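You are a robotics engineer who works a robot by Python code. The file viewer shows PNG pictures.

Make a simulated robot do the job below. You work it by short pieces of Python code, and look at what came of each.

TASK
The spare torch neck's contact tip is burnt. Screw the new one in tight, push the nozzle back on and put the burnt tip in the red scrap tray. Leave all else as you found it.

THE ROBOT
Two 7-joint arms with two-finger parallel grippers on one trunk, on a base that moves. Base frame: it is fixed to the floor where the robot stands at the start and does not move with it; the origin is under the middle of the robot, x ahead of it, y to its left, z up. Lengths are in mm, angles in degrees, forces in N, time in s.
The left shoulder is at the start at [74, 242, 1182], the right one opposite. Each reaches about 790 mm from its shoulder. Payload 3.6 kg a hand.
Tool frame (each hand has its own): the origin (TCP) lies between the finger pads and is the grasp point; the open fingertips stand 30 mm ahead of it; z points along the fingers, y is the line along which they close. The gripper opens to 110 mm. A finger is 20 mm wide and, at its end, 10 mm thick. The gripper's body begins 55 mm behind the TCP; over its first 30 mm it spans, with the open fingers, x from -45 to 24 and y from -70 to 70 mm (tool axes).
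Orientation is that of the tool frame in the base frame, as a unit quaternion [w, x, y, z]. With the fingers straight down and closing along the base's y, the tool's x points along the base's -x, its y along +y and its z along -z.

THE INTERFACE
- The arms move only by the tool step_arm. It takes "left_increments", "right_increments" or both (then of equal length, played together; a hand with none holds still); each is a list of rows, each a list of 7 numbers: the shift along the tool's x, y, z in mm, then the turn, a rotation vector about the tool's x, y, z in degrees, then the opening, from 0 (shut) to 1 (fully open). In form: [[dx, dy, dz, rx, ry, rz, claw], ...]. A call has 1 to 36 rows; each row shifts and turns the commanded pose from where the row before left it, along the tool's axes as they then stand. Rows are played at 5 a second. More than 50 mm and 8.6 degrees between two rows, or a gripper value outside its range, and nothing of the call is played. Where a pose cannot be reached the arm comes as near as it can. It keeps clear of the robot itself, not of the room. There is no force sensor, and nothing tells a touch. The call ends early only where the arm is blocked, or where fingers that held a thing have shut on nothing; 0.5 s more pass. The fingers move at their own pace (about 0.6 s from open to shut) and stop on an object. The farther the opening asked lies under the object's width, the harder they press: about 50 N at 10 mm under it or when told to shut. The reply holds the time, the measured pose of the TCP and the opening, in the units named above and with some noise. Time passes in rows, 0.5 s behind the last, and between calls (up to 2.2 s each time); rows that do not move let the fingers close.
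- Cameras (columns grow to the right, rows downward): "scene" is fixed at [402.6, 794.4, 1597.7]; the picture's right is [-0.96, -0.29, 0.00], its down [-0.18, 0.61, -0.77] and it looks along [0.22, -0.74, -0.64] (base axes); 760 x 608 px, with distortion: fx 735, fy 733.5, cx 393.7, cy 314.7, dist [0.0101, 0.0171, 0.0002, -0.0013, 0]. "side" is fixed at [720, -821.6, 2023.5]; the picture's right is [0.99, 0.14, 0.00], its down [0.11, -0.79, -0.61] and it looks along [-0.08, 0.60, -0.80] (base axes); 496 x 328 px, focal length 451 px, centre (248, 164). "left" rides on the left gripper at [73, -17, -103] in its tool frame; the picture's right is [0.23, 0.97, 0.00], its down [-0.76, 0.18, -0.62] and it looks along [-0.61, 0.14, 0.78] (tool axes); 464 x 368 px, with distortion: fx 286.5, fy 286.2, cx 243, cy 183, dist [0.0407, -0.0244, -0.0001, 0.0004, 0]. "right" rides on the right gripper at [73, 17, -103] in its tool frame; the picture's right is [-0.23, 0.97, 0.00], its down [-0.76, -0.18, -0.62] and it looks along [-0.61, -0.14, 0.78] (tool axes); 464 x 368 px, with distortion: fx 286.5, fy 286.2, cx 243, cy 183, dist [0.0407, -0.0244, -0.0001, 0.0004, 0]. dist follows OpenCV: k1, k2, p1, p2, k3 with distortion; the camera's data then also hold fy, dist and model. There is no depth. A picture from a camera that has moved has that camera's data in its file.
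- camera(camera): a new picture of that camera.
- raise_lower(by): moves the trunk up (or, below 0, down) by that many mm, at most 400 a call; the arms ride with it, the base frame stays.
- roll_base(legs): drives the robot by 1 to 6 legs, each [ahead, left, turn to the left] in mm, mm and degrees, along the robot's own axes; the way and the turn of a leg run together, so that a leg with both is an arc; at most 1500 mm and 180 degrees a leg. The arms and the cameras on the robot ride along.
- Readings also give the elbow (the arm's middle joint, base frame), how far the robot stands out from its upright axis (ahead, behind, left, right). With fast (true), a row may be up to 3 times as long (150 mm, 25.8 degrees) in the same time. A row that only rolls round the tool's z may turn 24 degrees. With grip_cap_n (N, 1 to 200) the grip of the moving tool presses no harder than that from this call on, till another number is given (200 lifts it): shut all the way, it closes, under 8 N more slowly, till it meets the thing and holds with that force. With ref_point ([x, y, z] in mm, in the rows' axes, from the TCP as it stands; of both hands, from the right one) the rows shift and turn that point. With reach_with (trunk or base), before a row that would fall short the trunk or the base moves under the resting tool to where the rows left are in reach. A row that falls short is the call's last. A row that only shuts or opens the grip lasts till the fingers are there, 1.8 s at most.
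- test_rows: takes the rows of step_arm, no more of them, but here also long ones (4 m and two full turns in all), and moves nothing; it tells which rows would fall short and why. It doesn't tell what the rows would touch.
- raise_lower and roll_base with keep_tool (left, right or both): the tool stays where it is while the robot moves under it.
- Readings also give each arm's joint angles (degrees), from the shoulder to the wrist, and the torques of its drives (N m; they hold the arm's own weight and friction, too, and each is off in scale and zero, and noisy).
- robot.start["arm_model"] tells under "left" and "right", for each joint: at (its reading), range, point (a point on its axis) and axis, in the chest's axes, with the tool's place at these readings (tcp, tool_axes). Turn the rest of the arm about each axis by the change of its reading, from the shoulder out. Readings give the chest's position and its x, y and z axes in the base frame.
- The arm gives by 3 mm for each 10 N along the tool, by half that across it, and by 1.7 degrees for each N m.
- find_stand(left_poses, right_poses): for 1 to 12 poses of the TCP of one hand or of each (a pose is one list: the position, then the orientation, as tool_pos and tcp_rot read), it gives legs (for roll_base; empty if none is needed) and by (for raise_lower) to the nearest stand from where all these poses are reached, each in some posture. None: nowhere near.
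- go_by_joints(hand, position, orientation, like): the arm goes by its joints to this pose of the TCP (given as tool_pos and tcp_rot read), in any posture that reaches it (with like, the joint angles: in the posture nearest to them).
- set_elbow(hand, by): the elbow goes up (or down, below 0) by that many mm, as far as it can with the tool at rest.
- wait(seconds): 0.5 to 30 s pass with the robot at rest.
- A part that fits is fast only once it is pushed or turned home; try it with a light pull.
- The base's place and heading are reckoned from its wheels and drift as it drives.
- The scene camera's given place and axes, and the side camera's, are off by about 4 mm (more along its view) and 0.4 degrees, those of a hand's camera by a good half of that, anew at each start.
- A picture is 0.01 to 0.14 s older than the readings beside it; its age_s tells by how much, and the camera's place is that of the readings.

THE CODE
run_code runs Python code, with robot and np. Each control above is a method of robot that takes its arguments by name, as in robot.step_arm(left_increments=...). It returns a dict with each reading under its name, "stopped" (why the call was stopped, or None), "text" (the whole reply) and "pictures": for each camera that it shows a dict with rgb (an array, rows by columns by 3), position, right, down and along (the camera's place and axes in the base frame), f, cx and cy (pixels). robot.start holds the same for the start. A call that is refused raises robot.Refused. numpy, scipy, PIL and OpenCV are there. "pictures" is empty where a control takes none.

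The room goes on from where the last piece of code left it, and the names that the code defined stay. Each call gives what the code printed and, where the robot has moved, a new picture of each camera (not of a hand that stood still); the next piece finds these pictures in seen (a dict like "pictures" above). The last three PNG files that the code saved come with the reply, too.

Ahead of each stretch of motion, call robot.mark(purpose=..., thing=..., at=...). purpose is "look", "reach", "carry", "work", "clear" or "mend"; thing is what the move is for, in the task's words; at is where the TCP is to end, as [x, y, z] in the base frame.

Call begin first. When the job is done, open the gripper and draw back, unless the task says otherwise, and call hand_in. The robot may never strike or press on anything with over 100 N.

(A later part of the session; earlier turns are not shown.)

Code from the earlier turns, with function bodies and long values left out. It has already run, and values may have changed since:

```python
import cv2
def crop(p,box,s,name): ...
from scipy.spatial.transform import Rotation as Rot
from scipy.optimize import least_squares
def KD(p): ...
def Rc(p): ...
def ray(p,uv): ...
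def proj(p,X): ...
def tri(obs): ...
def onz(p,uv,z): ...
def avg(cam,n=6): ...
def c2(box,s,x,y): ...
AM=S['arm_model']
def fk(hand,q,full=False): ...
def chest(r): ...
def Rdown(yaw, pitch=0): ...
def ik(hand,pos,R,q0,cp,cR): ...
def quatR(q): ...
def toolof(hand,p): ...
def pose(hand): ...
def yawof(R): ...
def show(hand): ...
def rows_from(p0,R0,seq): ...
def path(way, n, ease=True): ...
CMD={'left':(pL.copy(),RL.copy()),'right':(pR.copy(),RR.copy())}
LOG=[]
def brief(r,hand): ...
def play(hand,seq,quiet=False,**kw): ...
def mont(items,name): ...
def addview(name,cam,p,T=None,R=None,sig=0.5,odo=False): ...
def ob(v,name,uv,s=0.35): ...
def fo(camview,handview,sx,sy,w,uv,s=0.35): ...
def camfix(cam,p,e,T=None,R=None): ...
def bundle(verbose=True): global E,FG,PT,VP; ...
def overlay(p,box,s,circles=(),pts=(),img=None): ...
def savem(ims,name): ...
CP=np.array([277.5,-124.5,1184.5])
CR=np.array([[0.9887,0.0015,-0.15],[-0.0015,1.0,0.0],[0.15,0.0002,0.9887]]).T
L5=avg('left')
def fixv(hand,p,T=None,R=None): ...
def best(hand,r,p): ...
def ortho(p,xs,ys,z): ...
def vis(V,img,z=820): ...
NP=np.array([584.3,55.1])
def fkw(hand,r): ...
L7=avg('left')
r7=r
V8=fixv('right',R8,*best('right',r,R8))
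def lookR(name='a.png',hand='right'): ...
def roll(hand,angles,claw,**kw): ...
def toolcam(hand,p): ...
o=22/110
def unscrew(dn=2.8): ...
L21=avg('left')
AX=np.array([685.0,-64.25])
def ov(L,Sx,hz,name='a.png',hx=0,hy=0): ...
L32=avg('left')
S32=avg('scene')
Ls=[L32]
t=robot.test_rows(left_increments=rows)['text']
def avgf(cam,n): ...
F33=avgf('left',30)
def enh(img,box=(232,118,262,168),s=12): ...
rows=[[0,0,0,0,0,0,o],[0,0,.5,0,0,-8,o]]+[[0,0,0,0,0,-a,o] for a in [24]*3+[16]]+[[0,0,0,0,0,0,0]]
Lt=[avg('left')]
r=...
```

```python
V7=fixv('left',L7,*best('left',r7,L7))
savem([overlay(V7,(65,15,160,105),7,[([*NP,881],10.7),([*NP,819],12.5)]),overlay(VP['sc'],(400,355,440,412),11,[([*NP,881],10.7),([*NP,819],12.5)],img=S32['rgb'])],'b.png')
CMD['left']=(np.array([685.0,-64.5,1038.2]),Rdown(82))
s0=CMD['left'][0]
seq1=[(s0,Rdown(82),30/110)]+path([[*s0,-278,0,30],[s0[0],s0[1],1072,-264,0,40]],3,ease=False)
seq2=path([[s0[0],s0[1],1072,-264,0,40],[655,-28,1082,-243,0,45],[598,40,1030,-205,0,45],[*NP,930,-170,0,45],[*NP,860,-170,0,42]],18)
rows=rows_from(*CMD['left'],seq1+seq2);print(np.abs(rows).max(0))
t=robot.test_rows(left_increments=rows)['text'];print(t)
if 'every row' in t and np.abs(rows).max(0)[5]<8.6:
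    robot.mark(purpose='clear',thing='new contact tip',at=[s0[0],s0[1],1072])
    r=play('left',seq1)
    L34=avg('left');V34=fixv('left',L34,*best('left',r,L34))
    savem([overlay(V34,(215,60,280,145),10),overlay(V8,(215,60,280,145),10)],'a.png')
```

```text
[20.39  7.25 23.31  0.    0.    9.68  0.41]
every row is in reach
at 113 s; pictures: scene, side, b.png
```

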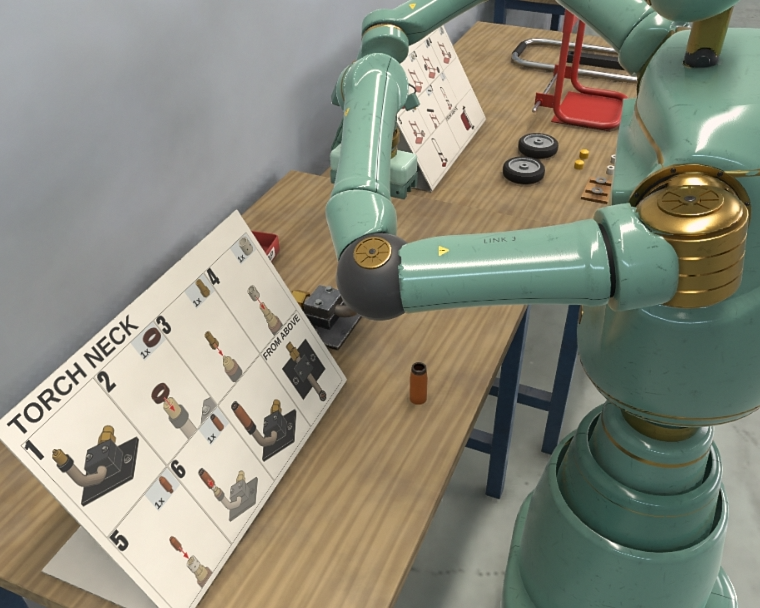

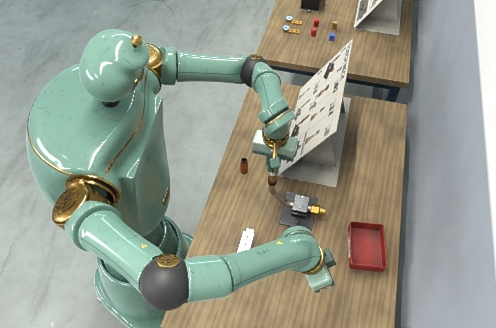

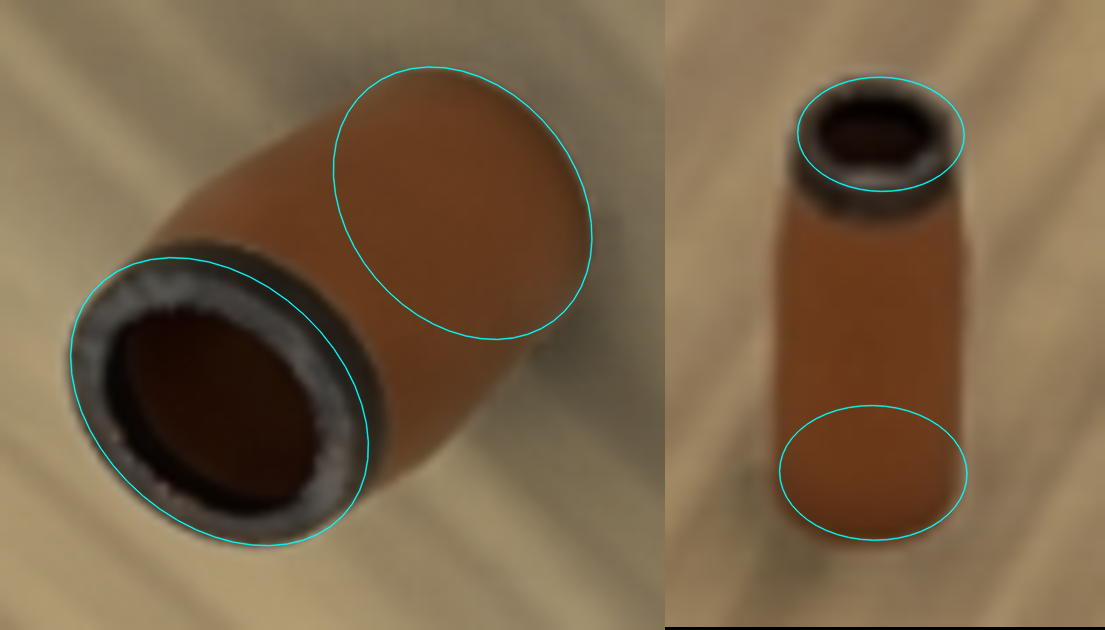

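```python
NP=np.array([584.7,55.2])
seq2=path([[s0[0],s0[1],1072,-264,0,40],[655,-28,1082,-246,0,45],[598,40,1030,-212,0,45],[*NP,930,-180,0,45],[*NP,860,-170,0,42]],18)
seq1=[(s0,Rdown(82),30/110)]+[(np.array([s0[0],s0[1],z]),Rdown(y),w/110) for z,y,w in [(1046,-275,33),(1059,-270,37),(1072,-264,40)]]
rows=rows_from(*CMD['left'],seq1+seq2);print(np.abs(rows).max(0))
t=robot.test_rows(left_increments=rows)['text'];print(t)
if 'every row' in t and np.abs(rows).max(0)[5]<8.6:
    robot.mark(purpose='clear',thing='new contact tip',at=[s0[0],s0[1],1072])
    r=play('left',seq1)
    L34=avg('left');V34=fixv('left',L34,*best('left',r,L34))
    savem([overlay(V34,(215,60,280,145),10),overlay(V8,(215,60,280,145),10)],'a.png')
    robot.mark(purpose='reach',thing='nozzle',at=[*NP,860])
    r=play('left',seq2);r35=r;print(fkw('left',r)[0])
    L35=avg('left');S35=avg('scene');cs=[([0,0,21.3],10.7),([0,0,21.3],7.8),([0,0,-40.7],12.5)]
    savem([overlay(toolcam('left',L35),(200,90,300,235),6,cs),overlay(toolcam('left',L5),(200,90,300,235),6,cs)],'b.png')
```

```text
[21.13  8.04 22.04  0.    0.    7.23  0.41]
every row is in reach
t 114.3 stopped None | pos [686.6, -63.4, 1071.3] w 40.0 q [95.2, 19.9, -71.3, 98.4, 141.6, -137.8, -134.0] tq [15.2, -0.16, 7.06, 1.35, -0.04, 0.12, 0.07] elb [594.7, 198.7, 1176.7] chest [276.5, -124.6, 1185.1]
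left [ 686.46  -64.49 1070.9 ] yaw 95.83 tilt [0.03 0.01]
t 118.2 stopped None | pos [586.1, 55.6, 862.3] w 43.2 q [75.1, 48.2, -90.7, 126.3, 98.5, -102.2, -59.3] tq [10.95, 1.66, 6.36, 3.52, -0.17, 0.19, 0.12] elb [505.7, 330.7, 1088.3] chest [277.9, -124.2, 1183.9]
left [585.73  55.62 860.09] yaw -170.27 tilt [-0.1  -0.13]
[585.9   55.3  861.22]
at 118 s; pictures: scene, left, side, a.png, b.png
```

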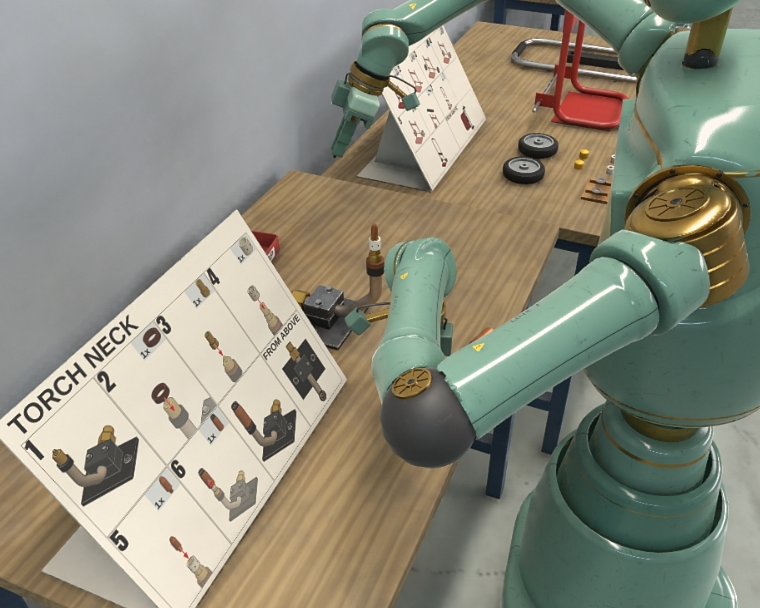

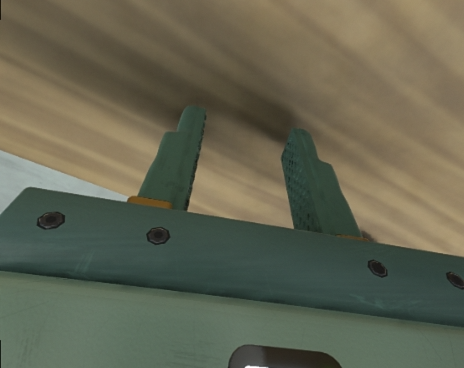

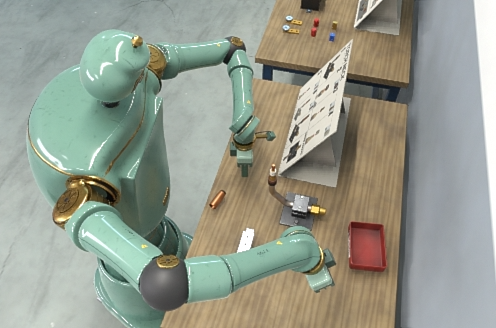

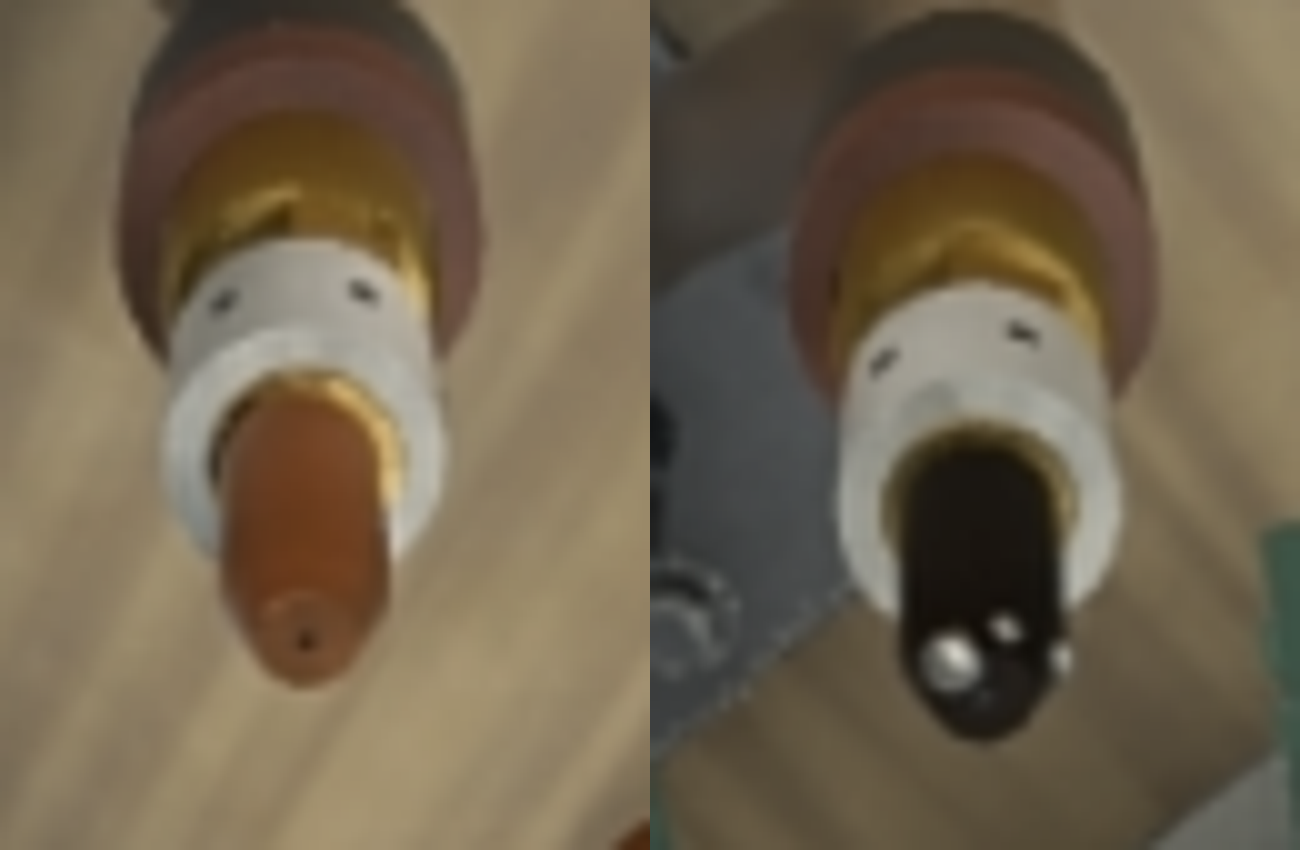

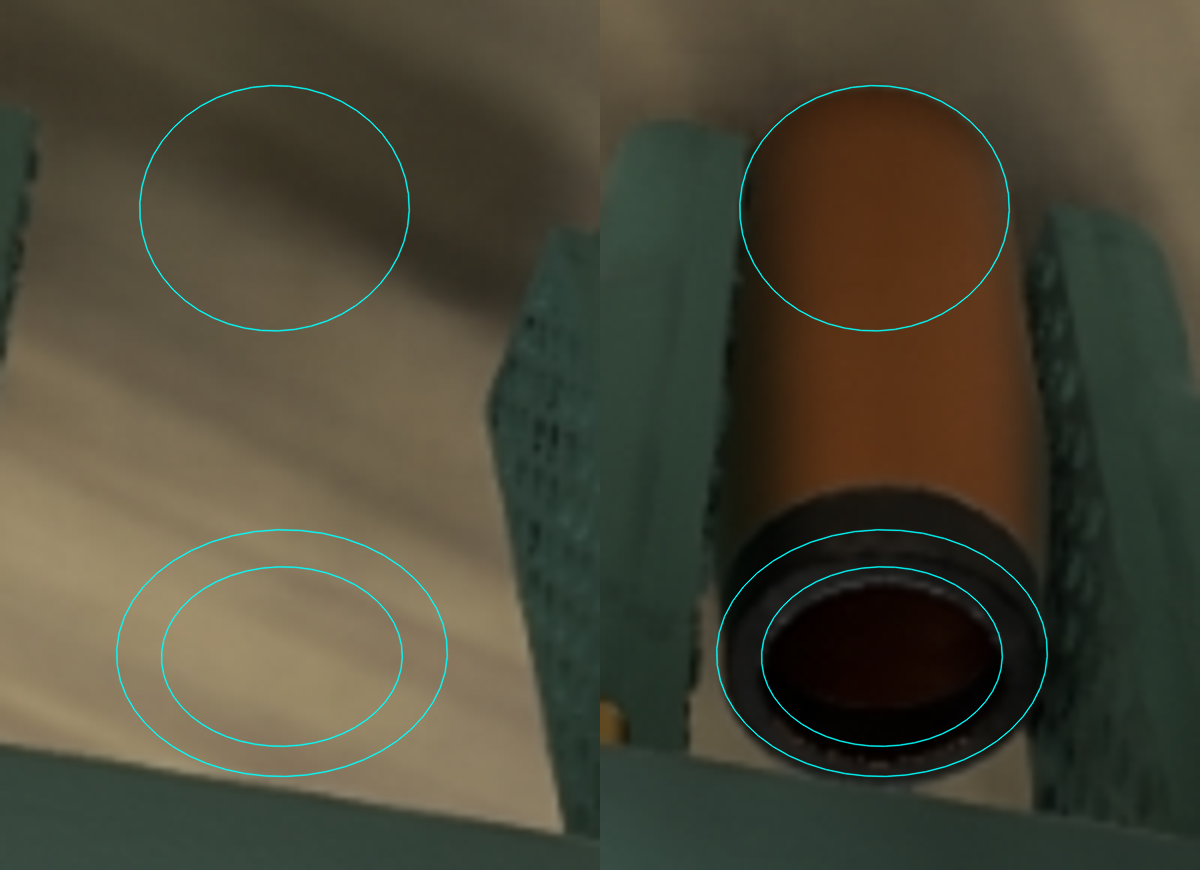

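```python
D36=avg('side',10);S36=avg('scene',10);L36=avg('left')
mont([(seen['side'],(190,170,250,225),8),(D36,(190,170,250,225),8),(S36,(455,305,515,360),8)],'a.png')
print(r['text'])
```

```text
time_s: 118.2
left_tool_pos: [586.1, 55.6, 862.3]
left_tcp_rot: [0.0, 0.996, 0.086, -0.002]
left_width: 43.2
left_joint angles: [75.1, 48.2, -90.7, 126.3, 98.5, -102.2, -59.3]
left_joint torques: [10.95, 1.66, 6.36, 3.52, -0.17, 0.19, 0.12]
left_elbow: [505.7, 330.7, 1088.3]
right_tool_pos: [837.2, -354.5, 1007.9]
right_tcp_rot: [0.207, -0.2, 0.957, 0.043]
right_width: 8.3
right_joint angles: [126.0, 36.9, -132.7, 89.1, -88.3, 50.6, -172.7]
right_joint torques: [15.73, -1.91, 6.24, -2.95, -0.12, -0.27, -0.08]
right_elbow: [536.7, -535.9, 1284.6]
left joints allow a turn about the tool's z of: [110.0, -230.0]
trunk travel left (down, up): [-298.0, 465.0]
robot x, y, heading: [220.2, -123.1, -0.1]
stands out: [639.0, 302.0, 517.0, 491.0]
chest position: [277.9, -124.2, 1183.9]
chest axes: [[0.9886, 0.0015, -0.1506], [-0.0016, 1.0, 0.0], [0.1506, 0.0002, 0.9886]]
at 118 s; pictures: a.png
```

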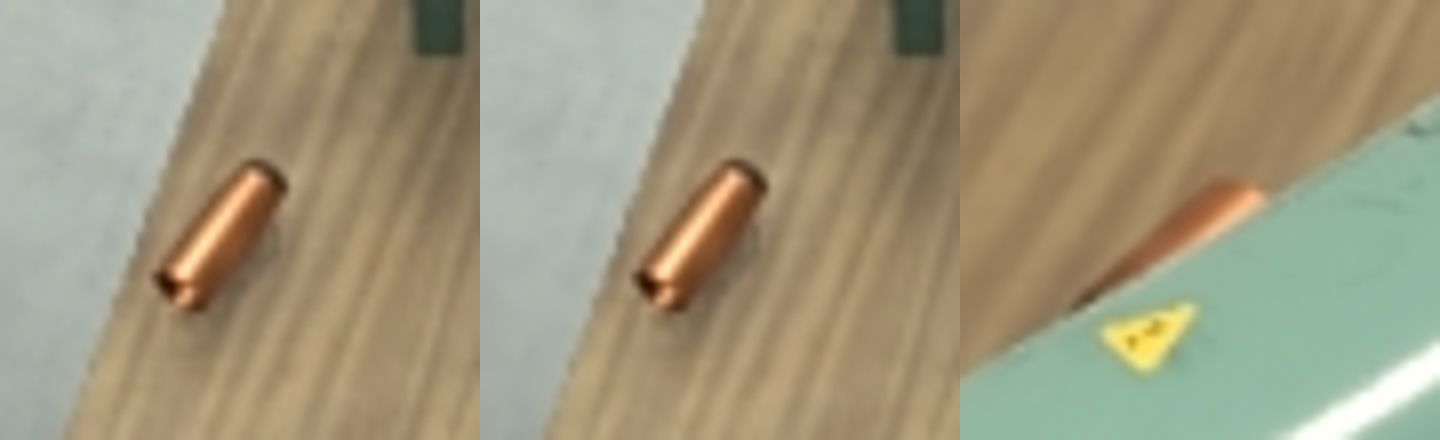

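```python
bb=(190,170)
Bn=onz(VP['sd'],c2(bb,8,179,290),831.5);Tn=onz(VP['sd'],c2(bb,8,264,182),831.5)
u=(Tn-Bn)/np.linalg.norm(Tn-Bn);print(Bn,Tn,np.linalg.norm(Tn-Bn),u,np.degrees(np.arctan2(-u[1],-u[0])))
print([(proj(VP['sc'],X+[0,0,12.5])+.5-(455,305))*8+(960,0) for X in (Bn,Tn)])
print(np.array([np.r_[s[0],yawof(s[1]),s[2]*110] for s in seq2]).round(1))
G=Bn+29*u;yw=np.degrees(np.arctan2(-u[1],-u[0]))
q=r['left_joint angles']
for pos,R in [([G[0],G[1],910],Rdown(yw)),([G[0],G[1],853],Rdown(yw)),([560,-40,1000],Rdown(yw-40,-40)),([620,-45,1070],Rdown(yw-70,-75))]:
    q,e,el=ik('left',np.array(pos),R,q,CP,CR); print(pos,q.round(),e,el.round())
for ph in (10,20,30,45):
    R=Rdown(-180-ph,-90)
    for z in (1070,997):
        qq,e,el=ik('left',np.array([*AX,z])-21*R[:,2],R,q,CP,CR); print(ph,z,qq.round(),e,el.round(),R[:,0],R[:,2])
crop(L34,(0,0,464,368),2,'a.png')
```

```text
[ 506.79 -101.06  831.5 ] [530.7  -46.83 831.5 ] 59.26533253532143 [0.4  0.92 0.  ] -113.79344470612413
[array([1253.12,  185.49]), array([1078.74,  339.08])]
[[ 681.2  -59.8 1074.7   98.3   40.9]
 [ 673.6  -50.5 1078.6  102.9   42.6]
 [ 662.2  -36.7 1081.6  109.7   44.6]
 [ 650.6  -22.7 1081.5  116.5   45. ]
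 [ 637.4   -6.9 1076.2  123.4   45. ]
 [ 623.8    9.4 1066.1  130.2   45. ]
 [ 611.3   24.3 1053.1  137.1   45. ]
 [ 601.8   35.6 1038.9  143.8   45. ]
 [ 596.4   41.8 1024.6  150.5   45. ]
 [ 592.4   46.4 1007.1  157.6   45. ]
 [ 589.    50.3  986.6  164.9   45. ]
 [ 586.4   53.2  964.5  171.6   45. ]
 [ 585.    54.9  942.5  177.3   45. ]
 [ 584.7   55.2  921.7 -178.4   44.9]
 [ 584.7   55.2  901.3 -174.9   44.3]
 [ 584.7   55.2  880.7 -172.    43.2]
 [ 584.7   55.2  866.9 -170.6   42.4]
 [ 584.7   55.2  860.  -170.    42. ]]
[np.float64(518.4894386333128), np.float64(-74.52645590325848), 910] [  91.   21. -102.  131.  107. -101.   28.] 0.0 [ 595.  202. 1138.]
[np.float64(518.4894386333128), np.float64(-74.52645590325848), 853] [  83.   21. -105.  126.   96.  -99.   25.] 0.0 [ 585.  203. 1093.]
[560, -40, 1000] [ 120.    4. -112.  139.  116. -121.   21.] 0.0 [ 591.  115. 1287.]
[620, -45, 1070] [ 133.   -4. -130.  144.   88. -133.   24.] 22.4 [ 562.   74. 1343.]
10 1070 [ 130.   -4. -144.  141.   70. -144.   33.] 0.0 [ 573.   76. 1322.] [ 0. -0.  1.] [ 0.98 -0.17 -0.  ]
10 997 [ 111.   -1. -147.  132.   70. -160.   39.] 0.0 [ 606.   96. 1225.] [ 0. -0.  1.] [ 0.98 -0.17 -0.  ]
20 1070 [ 127.    7. -147.  143.   41. -132.   14.] 0.0 [ 582.  140. 1309.] [ 0. -0.  1.] [ 0.94 -0.34 -0.  ]
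20 997 [ 108.   12. -147.  134.   29. -136.    7.] 0.0 [ 605.  165. 1209.] [ 0. -0.  1.] [ 0.94 -0.34 -0.  ]
30 1070 [ 124.   22. -147.  143.    9. -109.   -9.] 0.0 [ 573.  220. 1286.] [ 0. -0.  1.] [ 0.87 -0.5  -0.  ]
30 997 [ 107.   23. -147.  134.   -0. -112.  -12.] 0.0 [ 590.  225. 1202.] [ 0. -0.  1.] [ 0.87 -0.5  -0.  ]
45 1070 [ 123.   38. -147.  139.  -25.  -74.  -22.] 0.1 [ 538.  297. 1266.] [ 0. -0.  1.] [ 0.71 -0.71 -0.  ]
45 997 [ 109.   36. -147.  131.  -32.  -80.  -20.] 0.0 [ 559.  286. 1203.] [ 0. -0.  1.] [ 0.71 -0.71 -0.  ]
at 118 s; pictures: a.png
```

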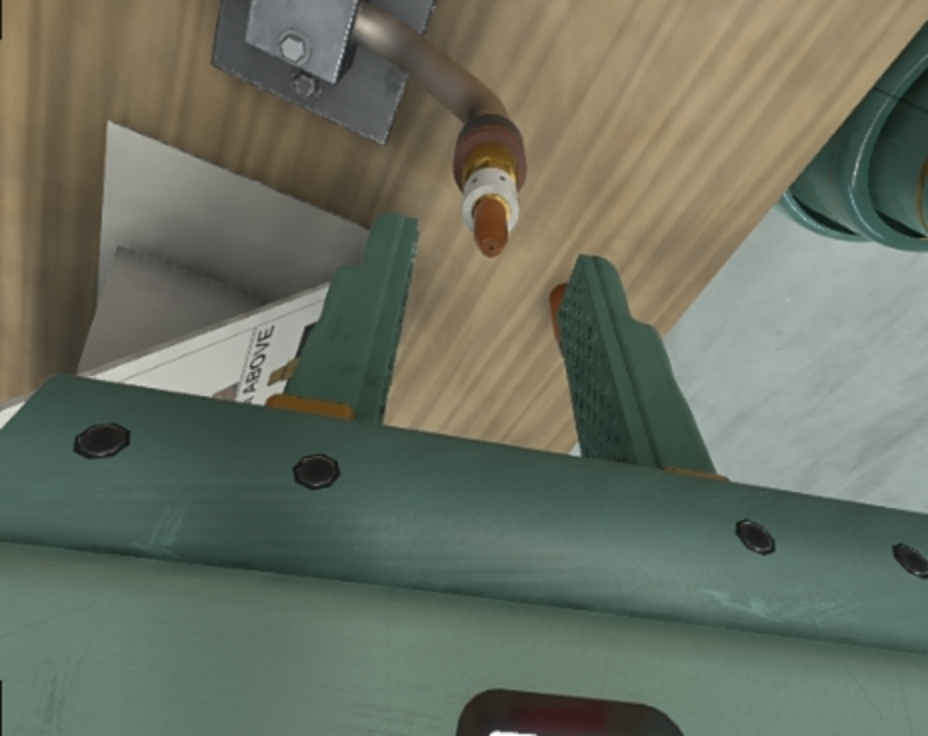

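```python
CMD['left']=(np.array([585.6,55.5,860.8]),Rdown(-170.1))
rg_=np.array(AM['left']['range']);mid=rg_.mean(1);hw=(rg_[:,1]-rg_[:,0])/2
def ikc(pos,R,q0):
    def f(q):
        T,Rt=fk('left',q)
        return np.r_[CP+CR@T-pos,200*Rot.from_matrix(CR@Rt@R.T).as_rotvec(),3*((q-mid)/hw)**2,0.004*(q-q0)]
    s=least_squares(f,np.clip(q0,rg_[:,0]+1,rg_[:,1]-1),bounds=(rg_[:,0],rg_[:,1]))
    return s.x,round(np.linalg.norm(s.fun[:6]),1),CP+CR@fk('left',s.x,True)[2][3]
sA=path([[*CMD['left'][0],-170,0,43],[584,52,905,-163,0,50],[545,-20,925,-133,0,65],[G[0],G[1],915,yw,0,70]],12)
for ph in (40,55,70):
    R=Rdown(-180-ph,-90);Pq=np.array([*AX,1075])-21*R[:,2]
    sB=[(np.array([G[0],G[1],853]),Rdown(yw),0)]+path([[G[0],G[1],853,yw,0,0],[G[0]+5,G[1],910,yw-8,-5,0],[590,-70,1030,(yw-180-ph)/2,-50,0],[*Pq,-180-ph,-90,0]],16)+[(Pq-[0,0,d],R,0) for d in (40,85)]
    print(ph,robot.test_rows(left_increments=rows_from(*CMD['left'],sA+sB))['text'])
    q=np.array(r['left_joint angles'])
    for i,(pos,Rr,c) in enumerate(sB):
        q,e,el=ikc(pos,Rr,q)
        if i%4==0 or i==len(sB)-1: print('  ',pos.round(),q.round(),e,el.round(),proj(VP['sc'],el).round())
```

```text
40 left hand would fall short: row 21, 22, 23, 24, 25, 26, 27, 28, 29, 30, 31 (row 21: the arm would meet the robot's body; short by 5.0 mm and 3.0 degrees; another posture of the arm reaches the last pose; with reach_with the robot looks for a place from which the rows are in reach)
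   [518. -75. 853.] [  77.   22. -100.  126.   97. -106.   26.] 0.0 [ 574.  208. 1068.] [396. 336.]
   [531. -74. 940.] [ 102.   13. -105.  129.  115. -107.   22.] 0.0 [ 606.  160. 1194.] [378. 211.]
   [ 580.  -71. 1021.] [ 123.    1. -111.  135.  114. -120.   13.] 0.1 [ 584.   98. 1304.] [415.  89.]
   [ 630.  -62. 1061.] [  52.   21.  -69.  144.   32. -131.  -74.] 21.9 [510. 204. 970.] [449. 408.]
   [ 669.  -51. 1075.] [ 55.  53. -70. 141.  -6. -49. -90.] 0.1 [ 455.  351. 1046.] [476. 473.]
   [669. -51. 990.] [ 39.  50. -68. 131. -31. -38. -85.] 0.0 [417. 341. 998.] [513. 505.]
55 left hand would fall short: row 21, 22, 23, 24, 25, 26, 27, 28, 29, 30, 31 (row 21: the arm would meet the robot's body; short by 10.0 mm and 6.0 degrees; another posture of the arm reaches the last pose; with reach_with the robot looks for a place from which the rows are in reach)
   [518. -75. 853.] [  77.   22. -100.  126.   97. -106.   26.] 0.0 [ 574.  208. 1068.] [396. 336.]
   [533. -74. 944.] [ 103.   12. -105.  129.  116. -107.   20.] 0.0 [ 607.  157. 1200.] [379. 205.]
   [ 581.  -71. 1022.] [ 122.    4. -111.  139.  108. -121.    8.] 0.1 [ 588.  113. 1297.] [408. 101.]
   [ 632.  -61. 1062.] [  69.   36.  -80.  144.   31. -101.  -76.] 33.0 [ 532.  278. 1052.] [416. 398.]
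   [ 673.  -47. 1075.] [ 65.  60. -77. 134. -19. -20. -83.] 0.1 [ 450.  374. 1089.] [480. 464.]
   [673. -47. 990.] [ 42.  55. -66. 125. -51. -11. -72.] 0.0 [ 418.  357. 1021.] [511. 504.]
70 left hand would fall short: row 21, 22, 23, 24, 25, 26, 27, 28, 29, 30, 31 (row 21: the arm would meet the robot's body; short by 12.0 mm and 8.0 degrees; another posture of the arm reaches the last pose; with reach_with the robot looks for a place from which the rows are in reach)
   [518. -75. 853.] [  77.   22. -100.  126.   97. -106.   26.] 0.0 [ 574.  208. 1068.] [396. 336.]
   [534. -74. 948.] [ 104.   12. -105.  130.  116. -108.   19.] 0.0 [ 607.  155. 1205.] [379. 199.]
   [ 582.  -71. 1023.] [ 120.    8. -110.  142.  101. -121.    2.] 0.1 [ 592.  133. 1284.] [398. 121.]
   [ 634.  -60. 1062.] [ 65.  49. -73. 144.  29. -68. -98.] 26.1 [ 490.  333. 1064.] [444. 438.]
   [ 678.  -45. 1075.] [ 50.  56. -54. 124. -62.  17. -60.] 0.0 [ 437.  362. 1046.] [493. 487.]
   [678. -45. 990.] [ 30.  46. -42. 115. -64.  28. -81.] 0.0 [400. 330. 976.] [529. 513.]
at 118 s; pictures: scene, side
```

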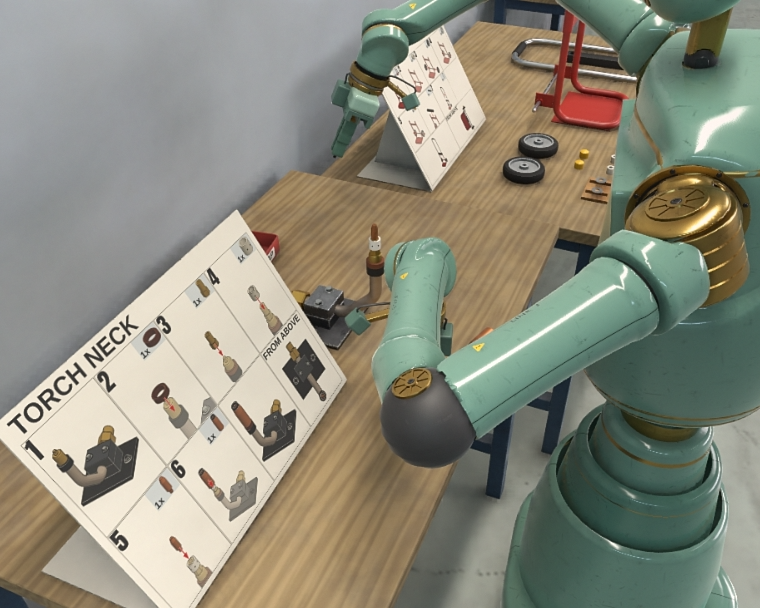

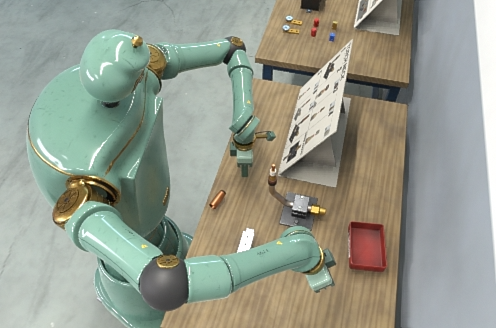

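```python
def planB(G,yw,ph,n=22):
    R=Rdown(-180-ph,-90);Pq=np.array([*AX,1078])-21*R[:,2]
    return path([[G[0],G[1],853,yw,0,0],[G[0]+5,G[1]+3,905,yw-8,0,0],[595,-5,1020,-180-ph+50,-10,0],[660,-25,1108,-180-ph+10,-45,0],[Pq[0],Pq[1],1102,-180-ph,-82,0],[*Pq,-180-ph,-90,0]],n),Pq,R
for ph in (50,60,70):
    sB,Pq,R=planB(G,yw,ph,26)
    sB=[(np.array([G[0],G[1],853]),Rdown(yw),0)]+sB+[(Pq-[0,0,d],R,0) for d in (40,88)]
    rows=rows_from(*CMD['left'],sA+sB)
    print(ph,robot.test_rows(left_increments=rows_from(*CMD['left'],sA[1::2]+sB))['text'],np.linalg.norm(np.array(rows)[:,3:6],axis=1).max())
    q=np.array(r['left_joint angles'])
    for i,(pos,Rr,c) in enumerate(sB):
        q,e,el=ikc(pos,Rr,q)
        if i%4==0 or i==len(sB)-1: print('  ',pos.round(),q.round(),e,el.round(),proj(VP['sc'],el).round())
```

```text
50 every row is in reach 8.389642162695079
   [518. -75. 853.] [  77.   22. -100.  126.   97. -106.   26.] 0.0 [ 574.  208. 1068.] [396. 336.]
   [526. -69. 916.] [  91.   22. -100.  130.  108. -103.   16.] 0.0 [ 592.  210. 1138.] [378. 283.]
   [560. -29. 975.] [ 102.   30.  -97.  133.  118. -104.  -19.] 0.0 [ 579.  251. 1196.] [377. 262.]
   [ 600.   -5. 1028.] [ 107.   38.  -92.  133.  120. -107.  -54.] 0.0 [ 557.  286. 1220.] [388. 266.]
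   [ 642.  -15. 1089.] [ 103.   44.  -78.  134.  109. -102.  -86.] 0.0 [ 539.  314. 1205.] [400. 300.]
   [ 664.  -31. 1108.] [  85.   52.  -66.  139.   80.  -77. -113.] 0.0 [ 504.  349. 1145.] [427. 386.]
   [ 672.  -48. 1101.] [  76.   60.  -78.  140.   16.  -35. -100.] 0.1 [ 466.  373. 1116.] [464. 437.]
   [672. -48. 990.] [ 43.  54. -68. 128. -41. -21. -78.] 0.0 [ 420.  355. 1019.] [510. 503.]
60 every row is in reach 8.892309789098062
   [518. -75. 853.] [  77.   22. -100.  126.   97. -106.   26.] 0.0 [ 574.  208. 1068.] [396. 336.]
   [526. -69. 918.] [  92.   23. -100.  130.  109. -102.   15.] 0.0 [ 593.  211. 1140.] [378. 282.]
   [556. -33. 971.] [ 101.   30.  -97.  133.  118. -104.  -21.] 0.0 [ 581.  248. 1192.] [377. 263.]
   [ 594.   -5. 1018.] [ 105.   39.  -91.  133.  120. -106.  -60.] 0.0 [ 557.  289. 1210.] [388. 277.]
   [ 636.  -13. 1081.] [ 100.   45.  -76.  133.  112. -102.  -95.] 0.0 [ 537.  318. 1196.] [401. 312.]
   [ 664.  -29. 1108.] [  81.   53.  -60.  135.   91.  -74. -130.] 0.0 [ 498.  352. 1132.] [433. 400.]
   [ 674.  -46. 1102.] [ 92.  62. -94. 134.   6. -14. -97.] 0.1 [ 465.  381. 1159.] [466. 410.]
   [674. -46. 990.] [ 51.  57. -74. 122. -93. -10. -26.] 0.1 [ 433.  363. 1043.] [496. 490.]
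70 left hand would fall short: row 32, 33, 34, 35 (row 32: the arm would meet the robot's body; short by 12.0 mm and 4.0 degrees; another posture of the arm reaches the last pose; with reach_with the robot looks for a place from which the rows are in reach) 9.36275774858129
   [518. -75. 853.] [  77.   22. -100.  126.   97. -106.   26.] 0.0 [ 574.  208. 1068.] [396. 336.]
   [527. -69. 919.] [  92.   23. -100.  130.  109. -102.   14.] 0.0 [ 593.  211. 1141.] [377. 281.]
   [553. -36. 968.] [ 101.   30.  -97.  133.  117. -104.  -23.] 0.0 [ 582.  246. 1189.] [376. 265.]
   [ 588.   -6. 1010.] [ 103.   39.  -91.  134.  119. -106.  -65.] 0.0 [ 557.  290. 1202.] [388. 284.]
   [ 629.  -12. 1073.] [  98.   45.  -75.  132.  115. -102. -104.] 0.0 [ 536.  320. 1187.] [402. 321.]
   [ 664.  -28. 1108.] [  71.   49.  -47.  131.  103.  -82. -144.] 0.0 [ 502.  338. 1096.] [432. 416.]
   [ 678.  -45. 1102.] [  31.  -11.   10.  127.  109. -124. -172.] 0.2 [440.  63. 908.] [522. 376.]
   [678. -45. 990.] [  27.  -23.   28.  114.  133. -156. -172.] 43.6 [414.   8. 913.] [547. 351.]
at 118 s; pictures: scene, side
```

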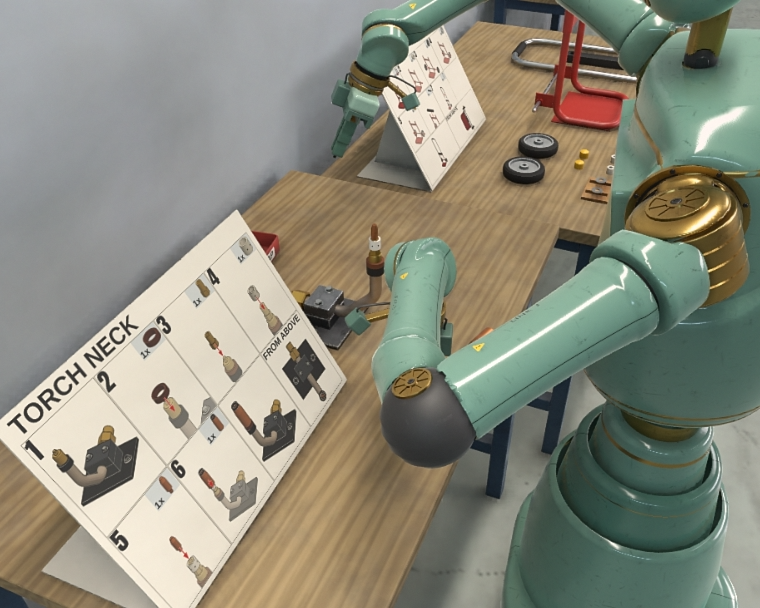

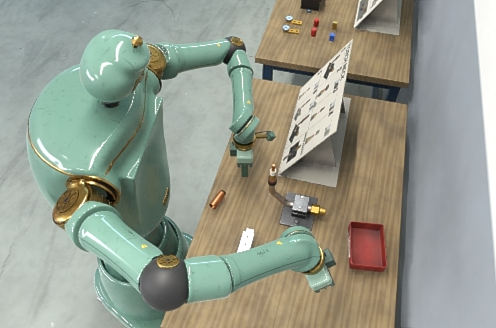

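```python
robot.mark(purpose='mend',thing='nozzle',at=[float(G[0]),float(G[1]),912])
sA=path([[*CMD['left'][0],-170,0,43],[582,50,905,-163,0,50],[545,-20,930,-133,0,65],[G[0],G[1],912,yw,0,70]],14)
r=play('left',sA);r37=r;print(fkw('left',r)[0])
L37=avg('left');S37=avg('scene');V37=fixv('left',L37,*best('left',r,L37))
mont([(L37,(170,30,320,180),6),(S37,(445,290,515,370),8)],'a.png')
```

```text
t 121.7 stopped None | pos [519.7, -75.4, 912.8] w 69.3 q [90.6, 20.9, -100.4, 130.5, 107.6, -102.6, 29.0] tq [11.38, -0.63, 6.51, 1.97, -0.05, 0.23, 0.0] elb [595.2, 200.1, 1135.9] chest [275.6, -124.0, 1185.1]
left [518.98 -73.58 911.31] yaw -113.75 tilt [0.06 0.06]
[517.26 -74.35 912.58]
at 122 s; pictures: scene, left, side, a.png
```

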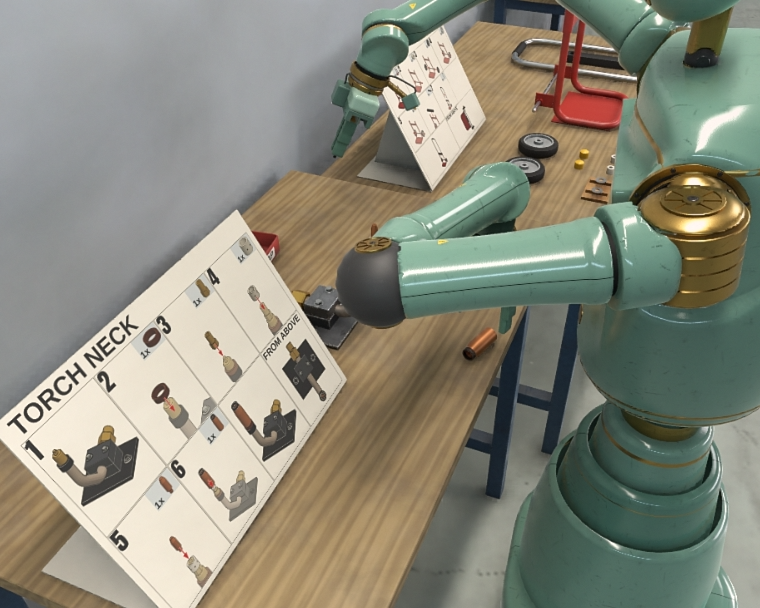

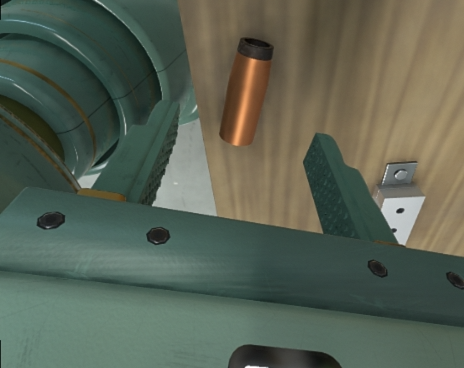

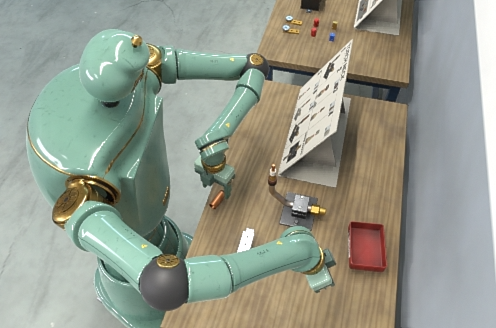

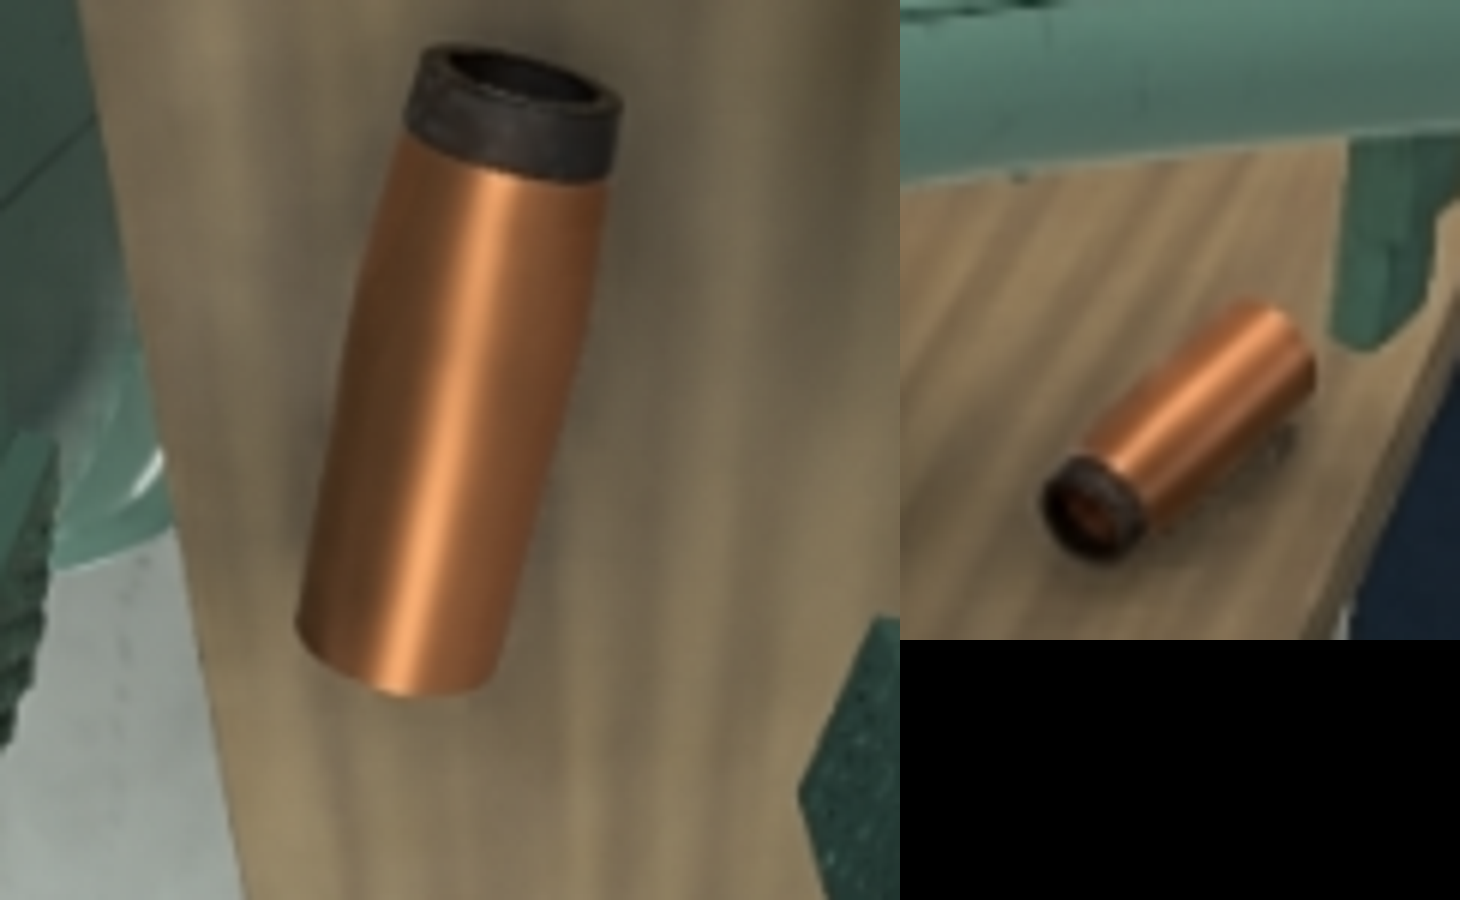

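```python
b37=(170,30)
tn=c2(b37,6,523,80);bn=c2(b37,6,396,644)
print(tri([(V37,tn),(VP['sc'],c2((445,290),8,1088-900,516))]))
Tn=onz(V37,tn,831.5);Bn=onz(V37,bn,831.5);u=(Tn-Bn)/np.linalg.norm(Tn-Bn)
print(Bn,Tn,np.linalg.norm(Tn-Bn),np.degrees(np.arctan2(-u[1],-u[0])))
Bn=Tn-62*u
def ov3(p,box,s,rings,img=None):
    im=overlay(p,box,s,img=img);a=np.linspace(0,2*np.pi,49)
    for c,ax,rad in rings:
        ax=np.array(ax,float);e1=np.cross(ax,[.3,.5,.81]);e1/=np.linalg.norm(e1);e2=np.cross(ax,e1)
        uv=(proj(p,np.array(c)+rad*(np.outer(np.cos(a),e1)+np.outer(np.sin(a),e2)))+.5-box[:2])*s
        cv2.polylines(im,[(uv*16).astype(np.int32)],False,(0,255,255),1,cv2.LINE_AA,4)
    return im
rings=[(Bn,u,12.5),(Tn,u,10.5),(Bn+42*u,u,12.5)]
savem([ov3(V37,(170,30,320,180),6,rings),ov3(VP['sc'],(445,290,515,370),8,rings,img=S37['rgb'])],'a.png')
```

```text
(array([531.83, -43.33, 832.04]), [0.46, 0.46])
[ 507.48 -102.52  831.5 ] [532.29 -43.36 831.5 ] 64.1496287336489 -112.75564190802488
at 122 s; pictures: a.png
```

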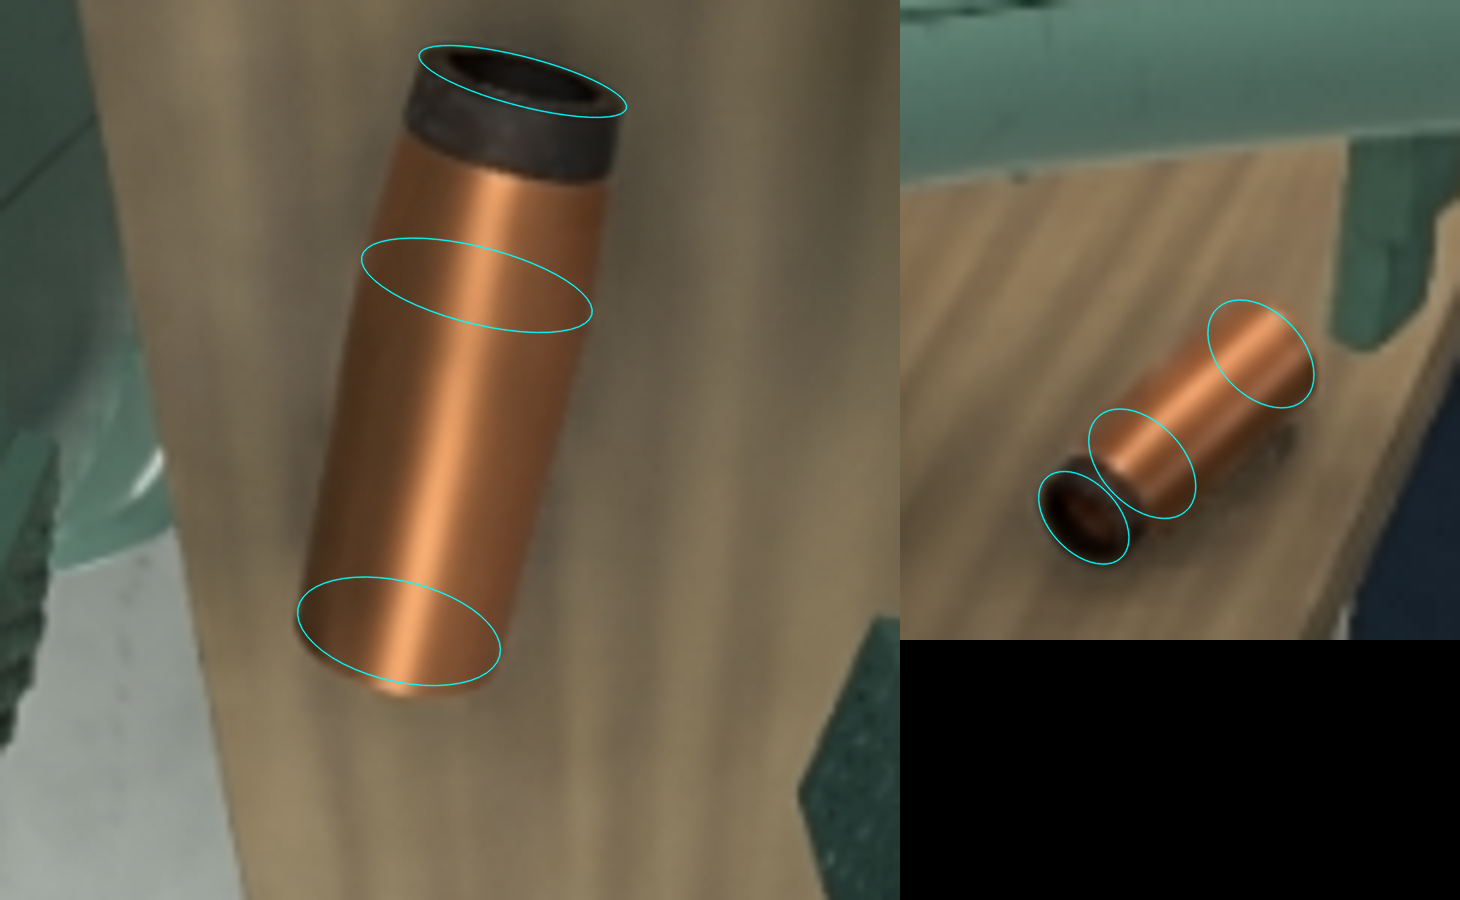

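```python
G=Tn-34*u;yw=np.degrees(np.arctan2(-u[1],-u[0]))
T,R=best('left',r37,L37)
CMD['left']=((T+CMD['left'][0])/2,CMD['left'][1])
robot.mark(purpose='mend',thing='nozzle',at=[float(G[0]),float(G[1]),853])
r=play('left',path([[*CMD['left'][0],yawof(R),0,69],[G[0],G[1],895,yw,0,69],[G[0],G[1],853,yw,0,60]],10));r38=r;print(fkw('left',r)[0])
L38=avg('left');S38=avg('scene');Vt=toolcam('left',L38)
rt_=[([29,0,-21.5],[1,0,0],12.5),([-34,0,-21.5],[1,0,0],10.4),([-13,0,-21.5],[1,0,0],12.5)]
savem([ov3(Vt,(170,30,330,210),5,rt_),overlay(VP['sc'],(445,290,515,370),8,img=S38['rgb'])],'a.png')
```

```text
t 124.2 stopped None | pos [518.9, -72.4, 852.9] w 59.3 q [82.2, 21.3, -104.6, 125.9, 96.5, -99.9, 26.1] tq [11.42, -0.68, 6.17, 3.25, -0.04, 0.16, 0.09] elb [581.5, 206.1, 1091.0] chest [275.6, -123.8, 1185.1]
left [518.38 -73.28 853.17] yaw -112.79 tilt [-0.35  0.24]
[517.21 -72.56 853.29]
at 124 s; pictures: scene, left, side, a.png
```

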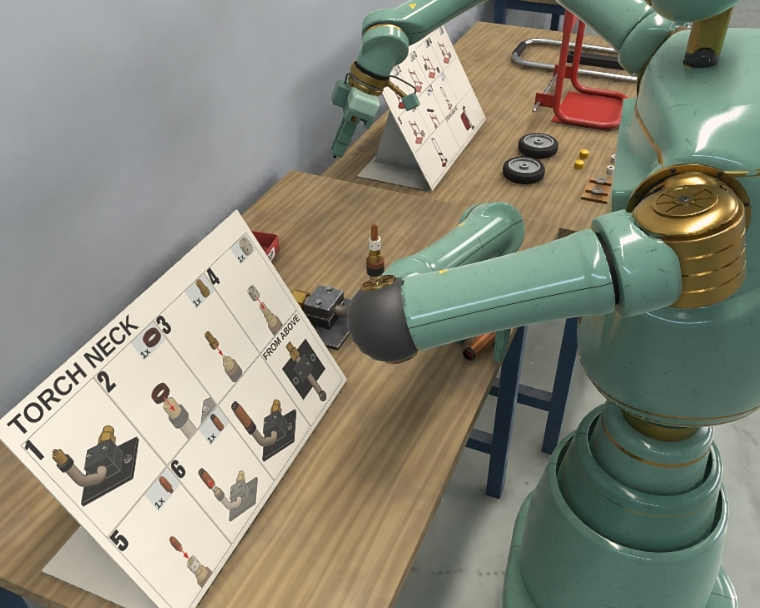

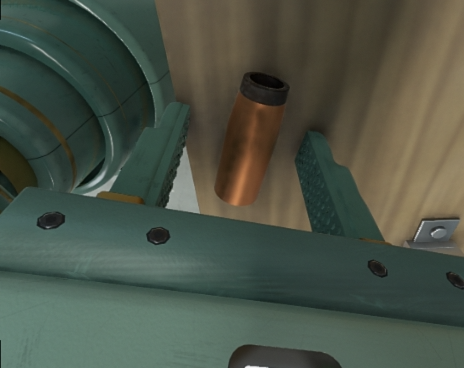

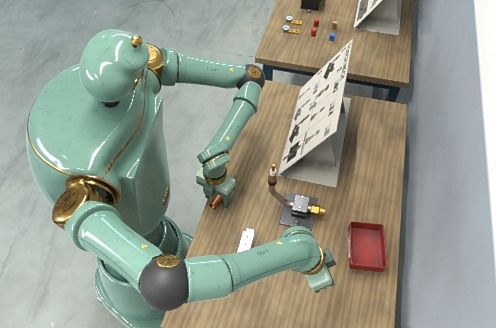

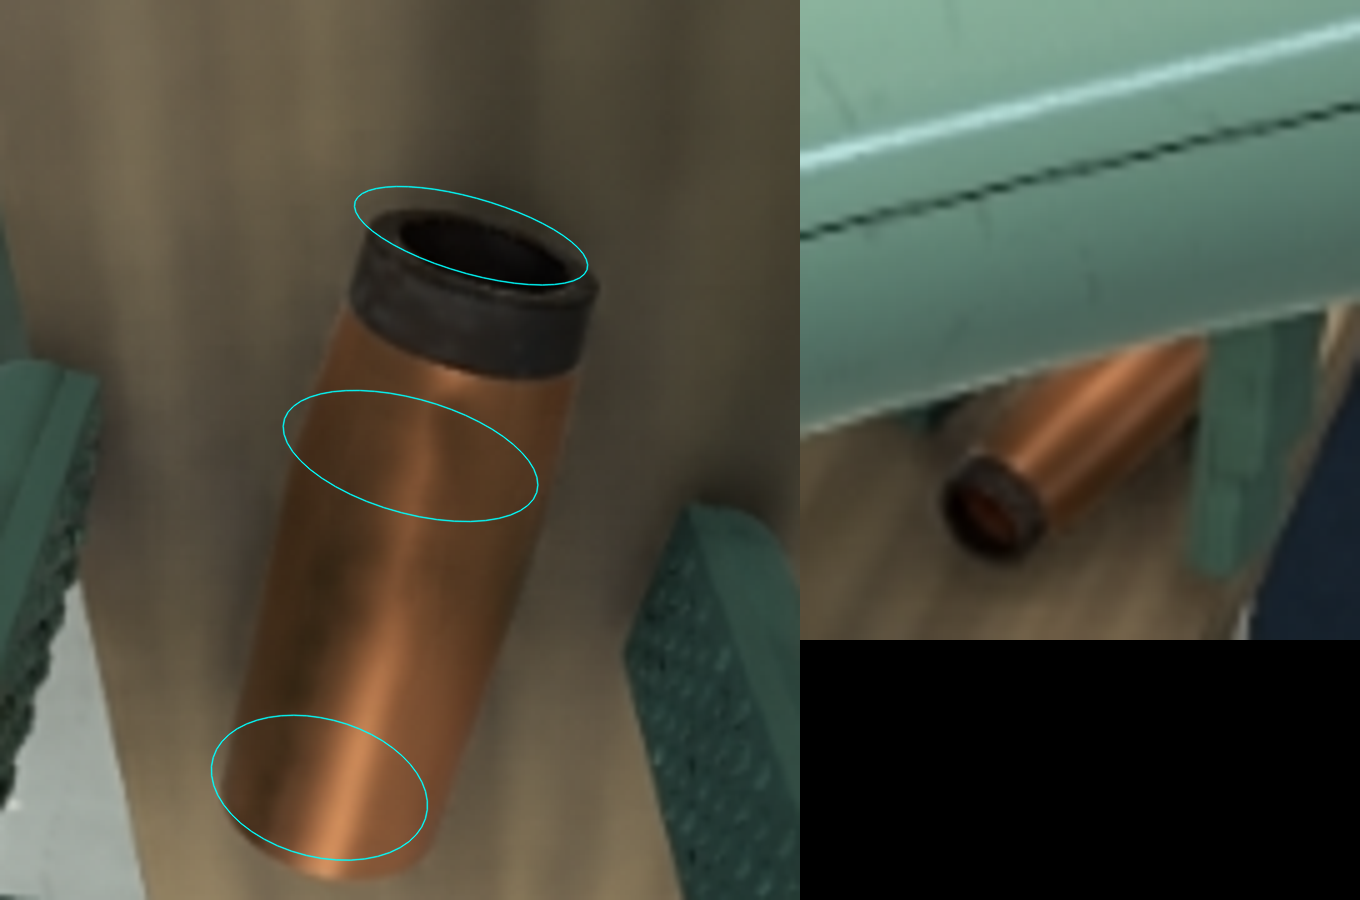

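```python
rows=[[-.8,.7,0,0,0,0,48/110],[-.7,.6,0,0,0,0,38/110],[0,0,0,0,0,0,30/110],[0,0,0,0,0,0,0]]
r=robot.step_arm(left_increments=rows);brief(r,'left');show('left');r39=r
L39=avg('left');Vt=toolcam('left',L39)
savem([ov3(Vt,(185,50,315,220),6,rt_)],'a.png')
print(np.degrees(best('left',r,L39)[1][:2,2]))
```

```text
t 125.5 stopped None | pos [517.6, -75.1, 853.2] w 23.9 q [82.2, 21.1, -104.7, 126.3, 95.8, -100.0, 26.6] tq [10.98, -0.22, 6.37, 3.39, -0.03, 0.28, 0.05] elb [585.0, 203.9, 1092.9] chest [275.6, -123.9, 1185.1]
left [517.69 -75.32 852.59] yaw -112.75 tilt [ 0.24 -0.11]
[ 0.23 -0.12]
at 126 s; pictures: scene, left, side, a.png
```

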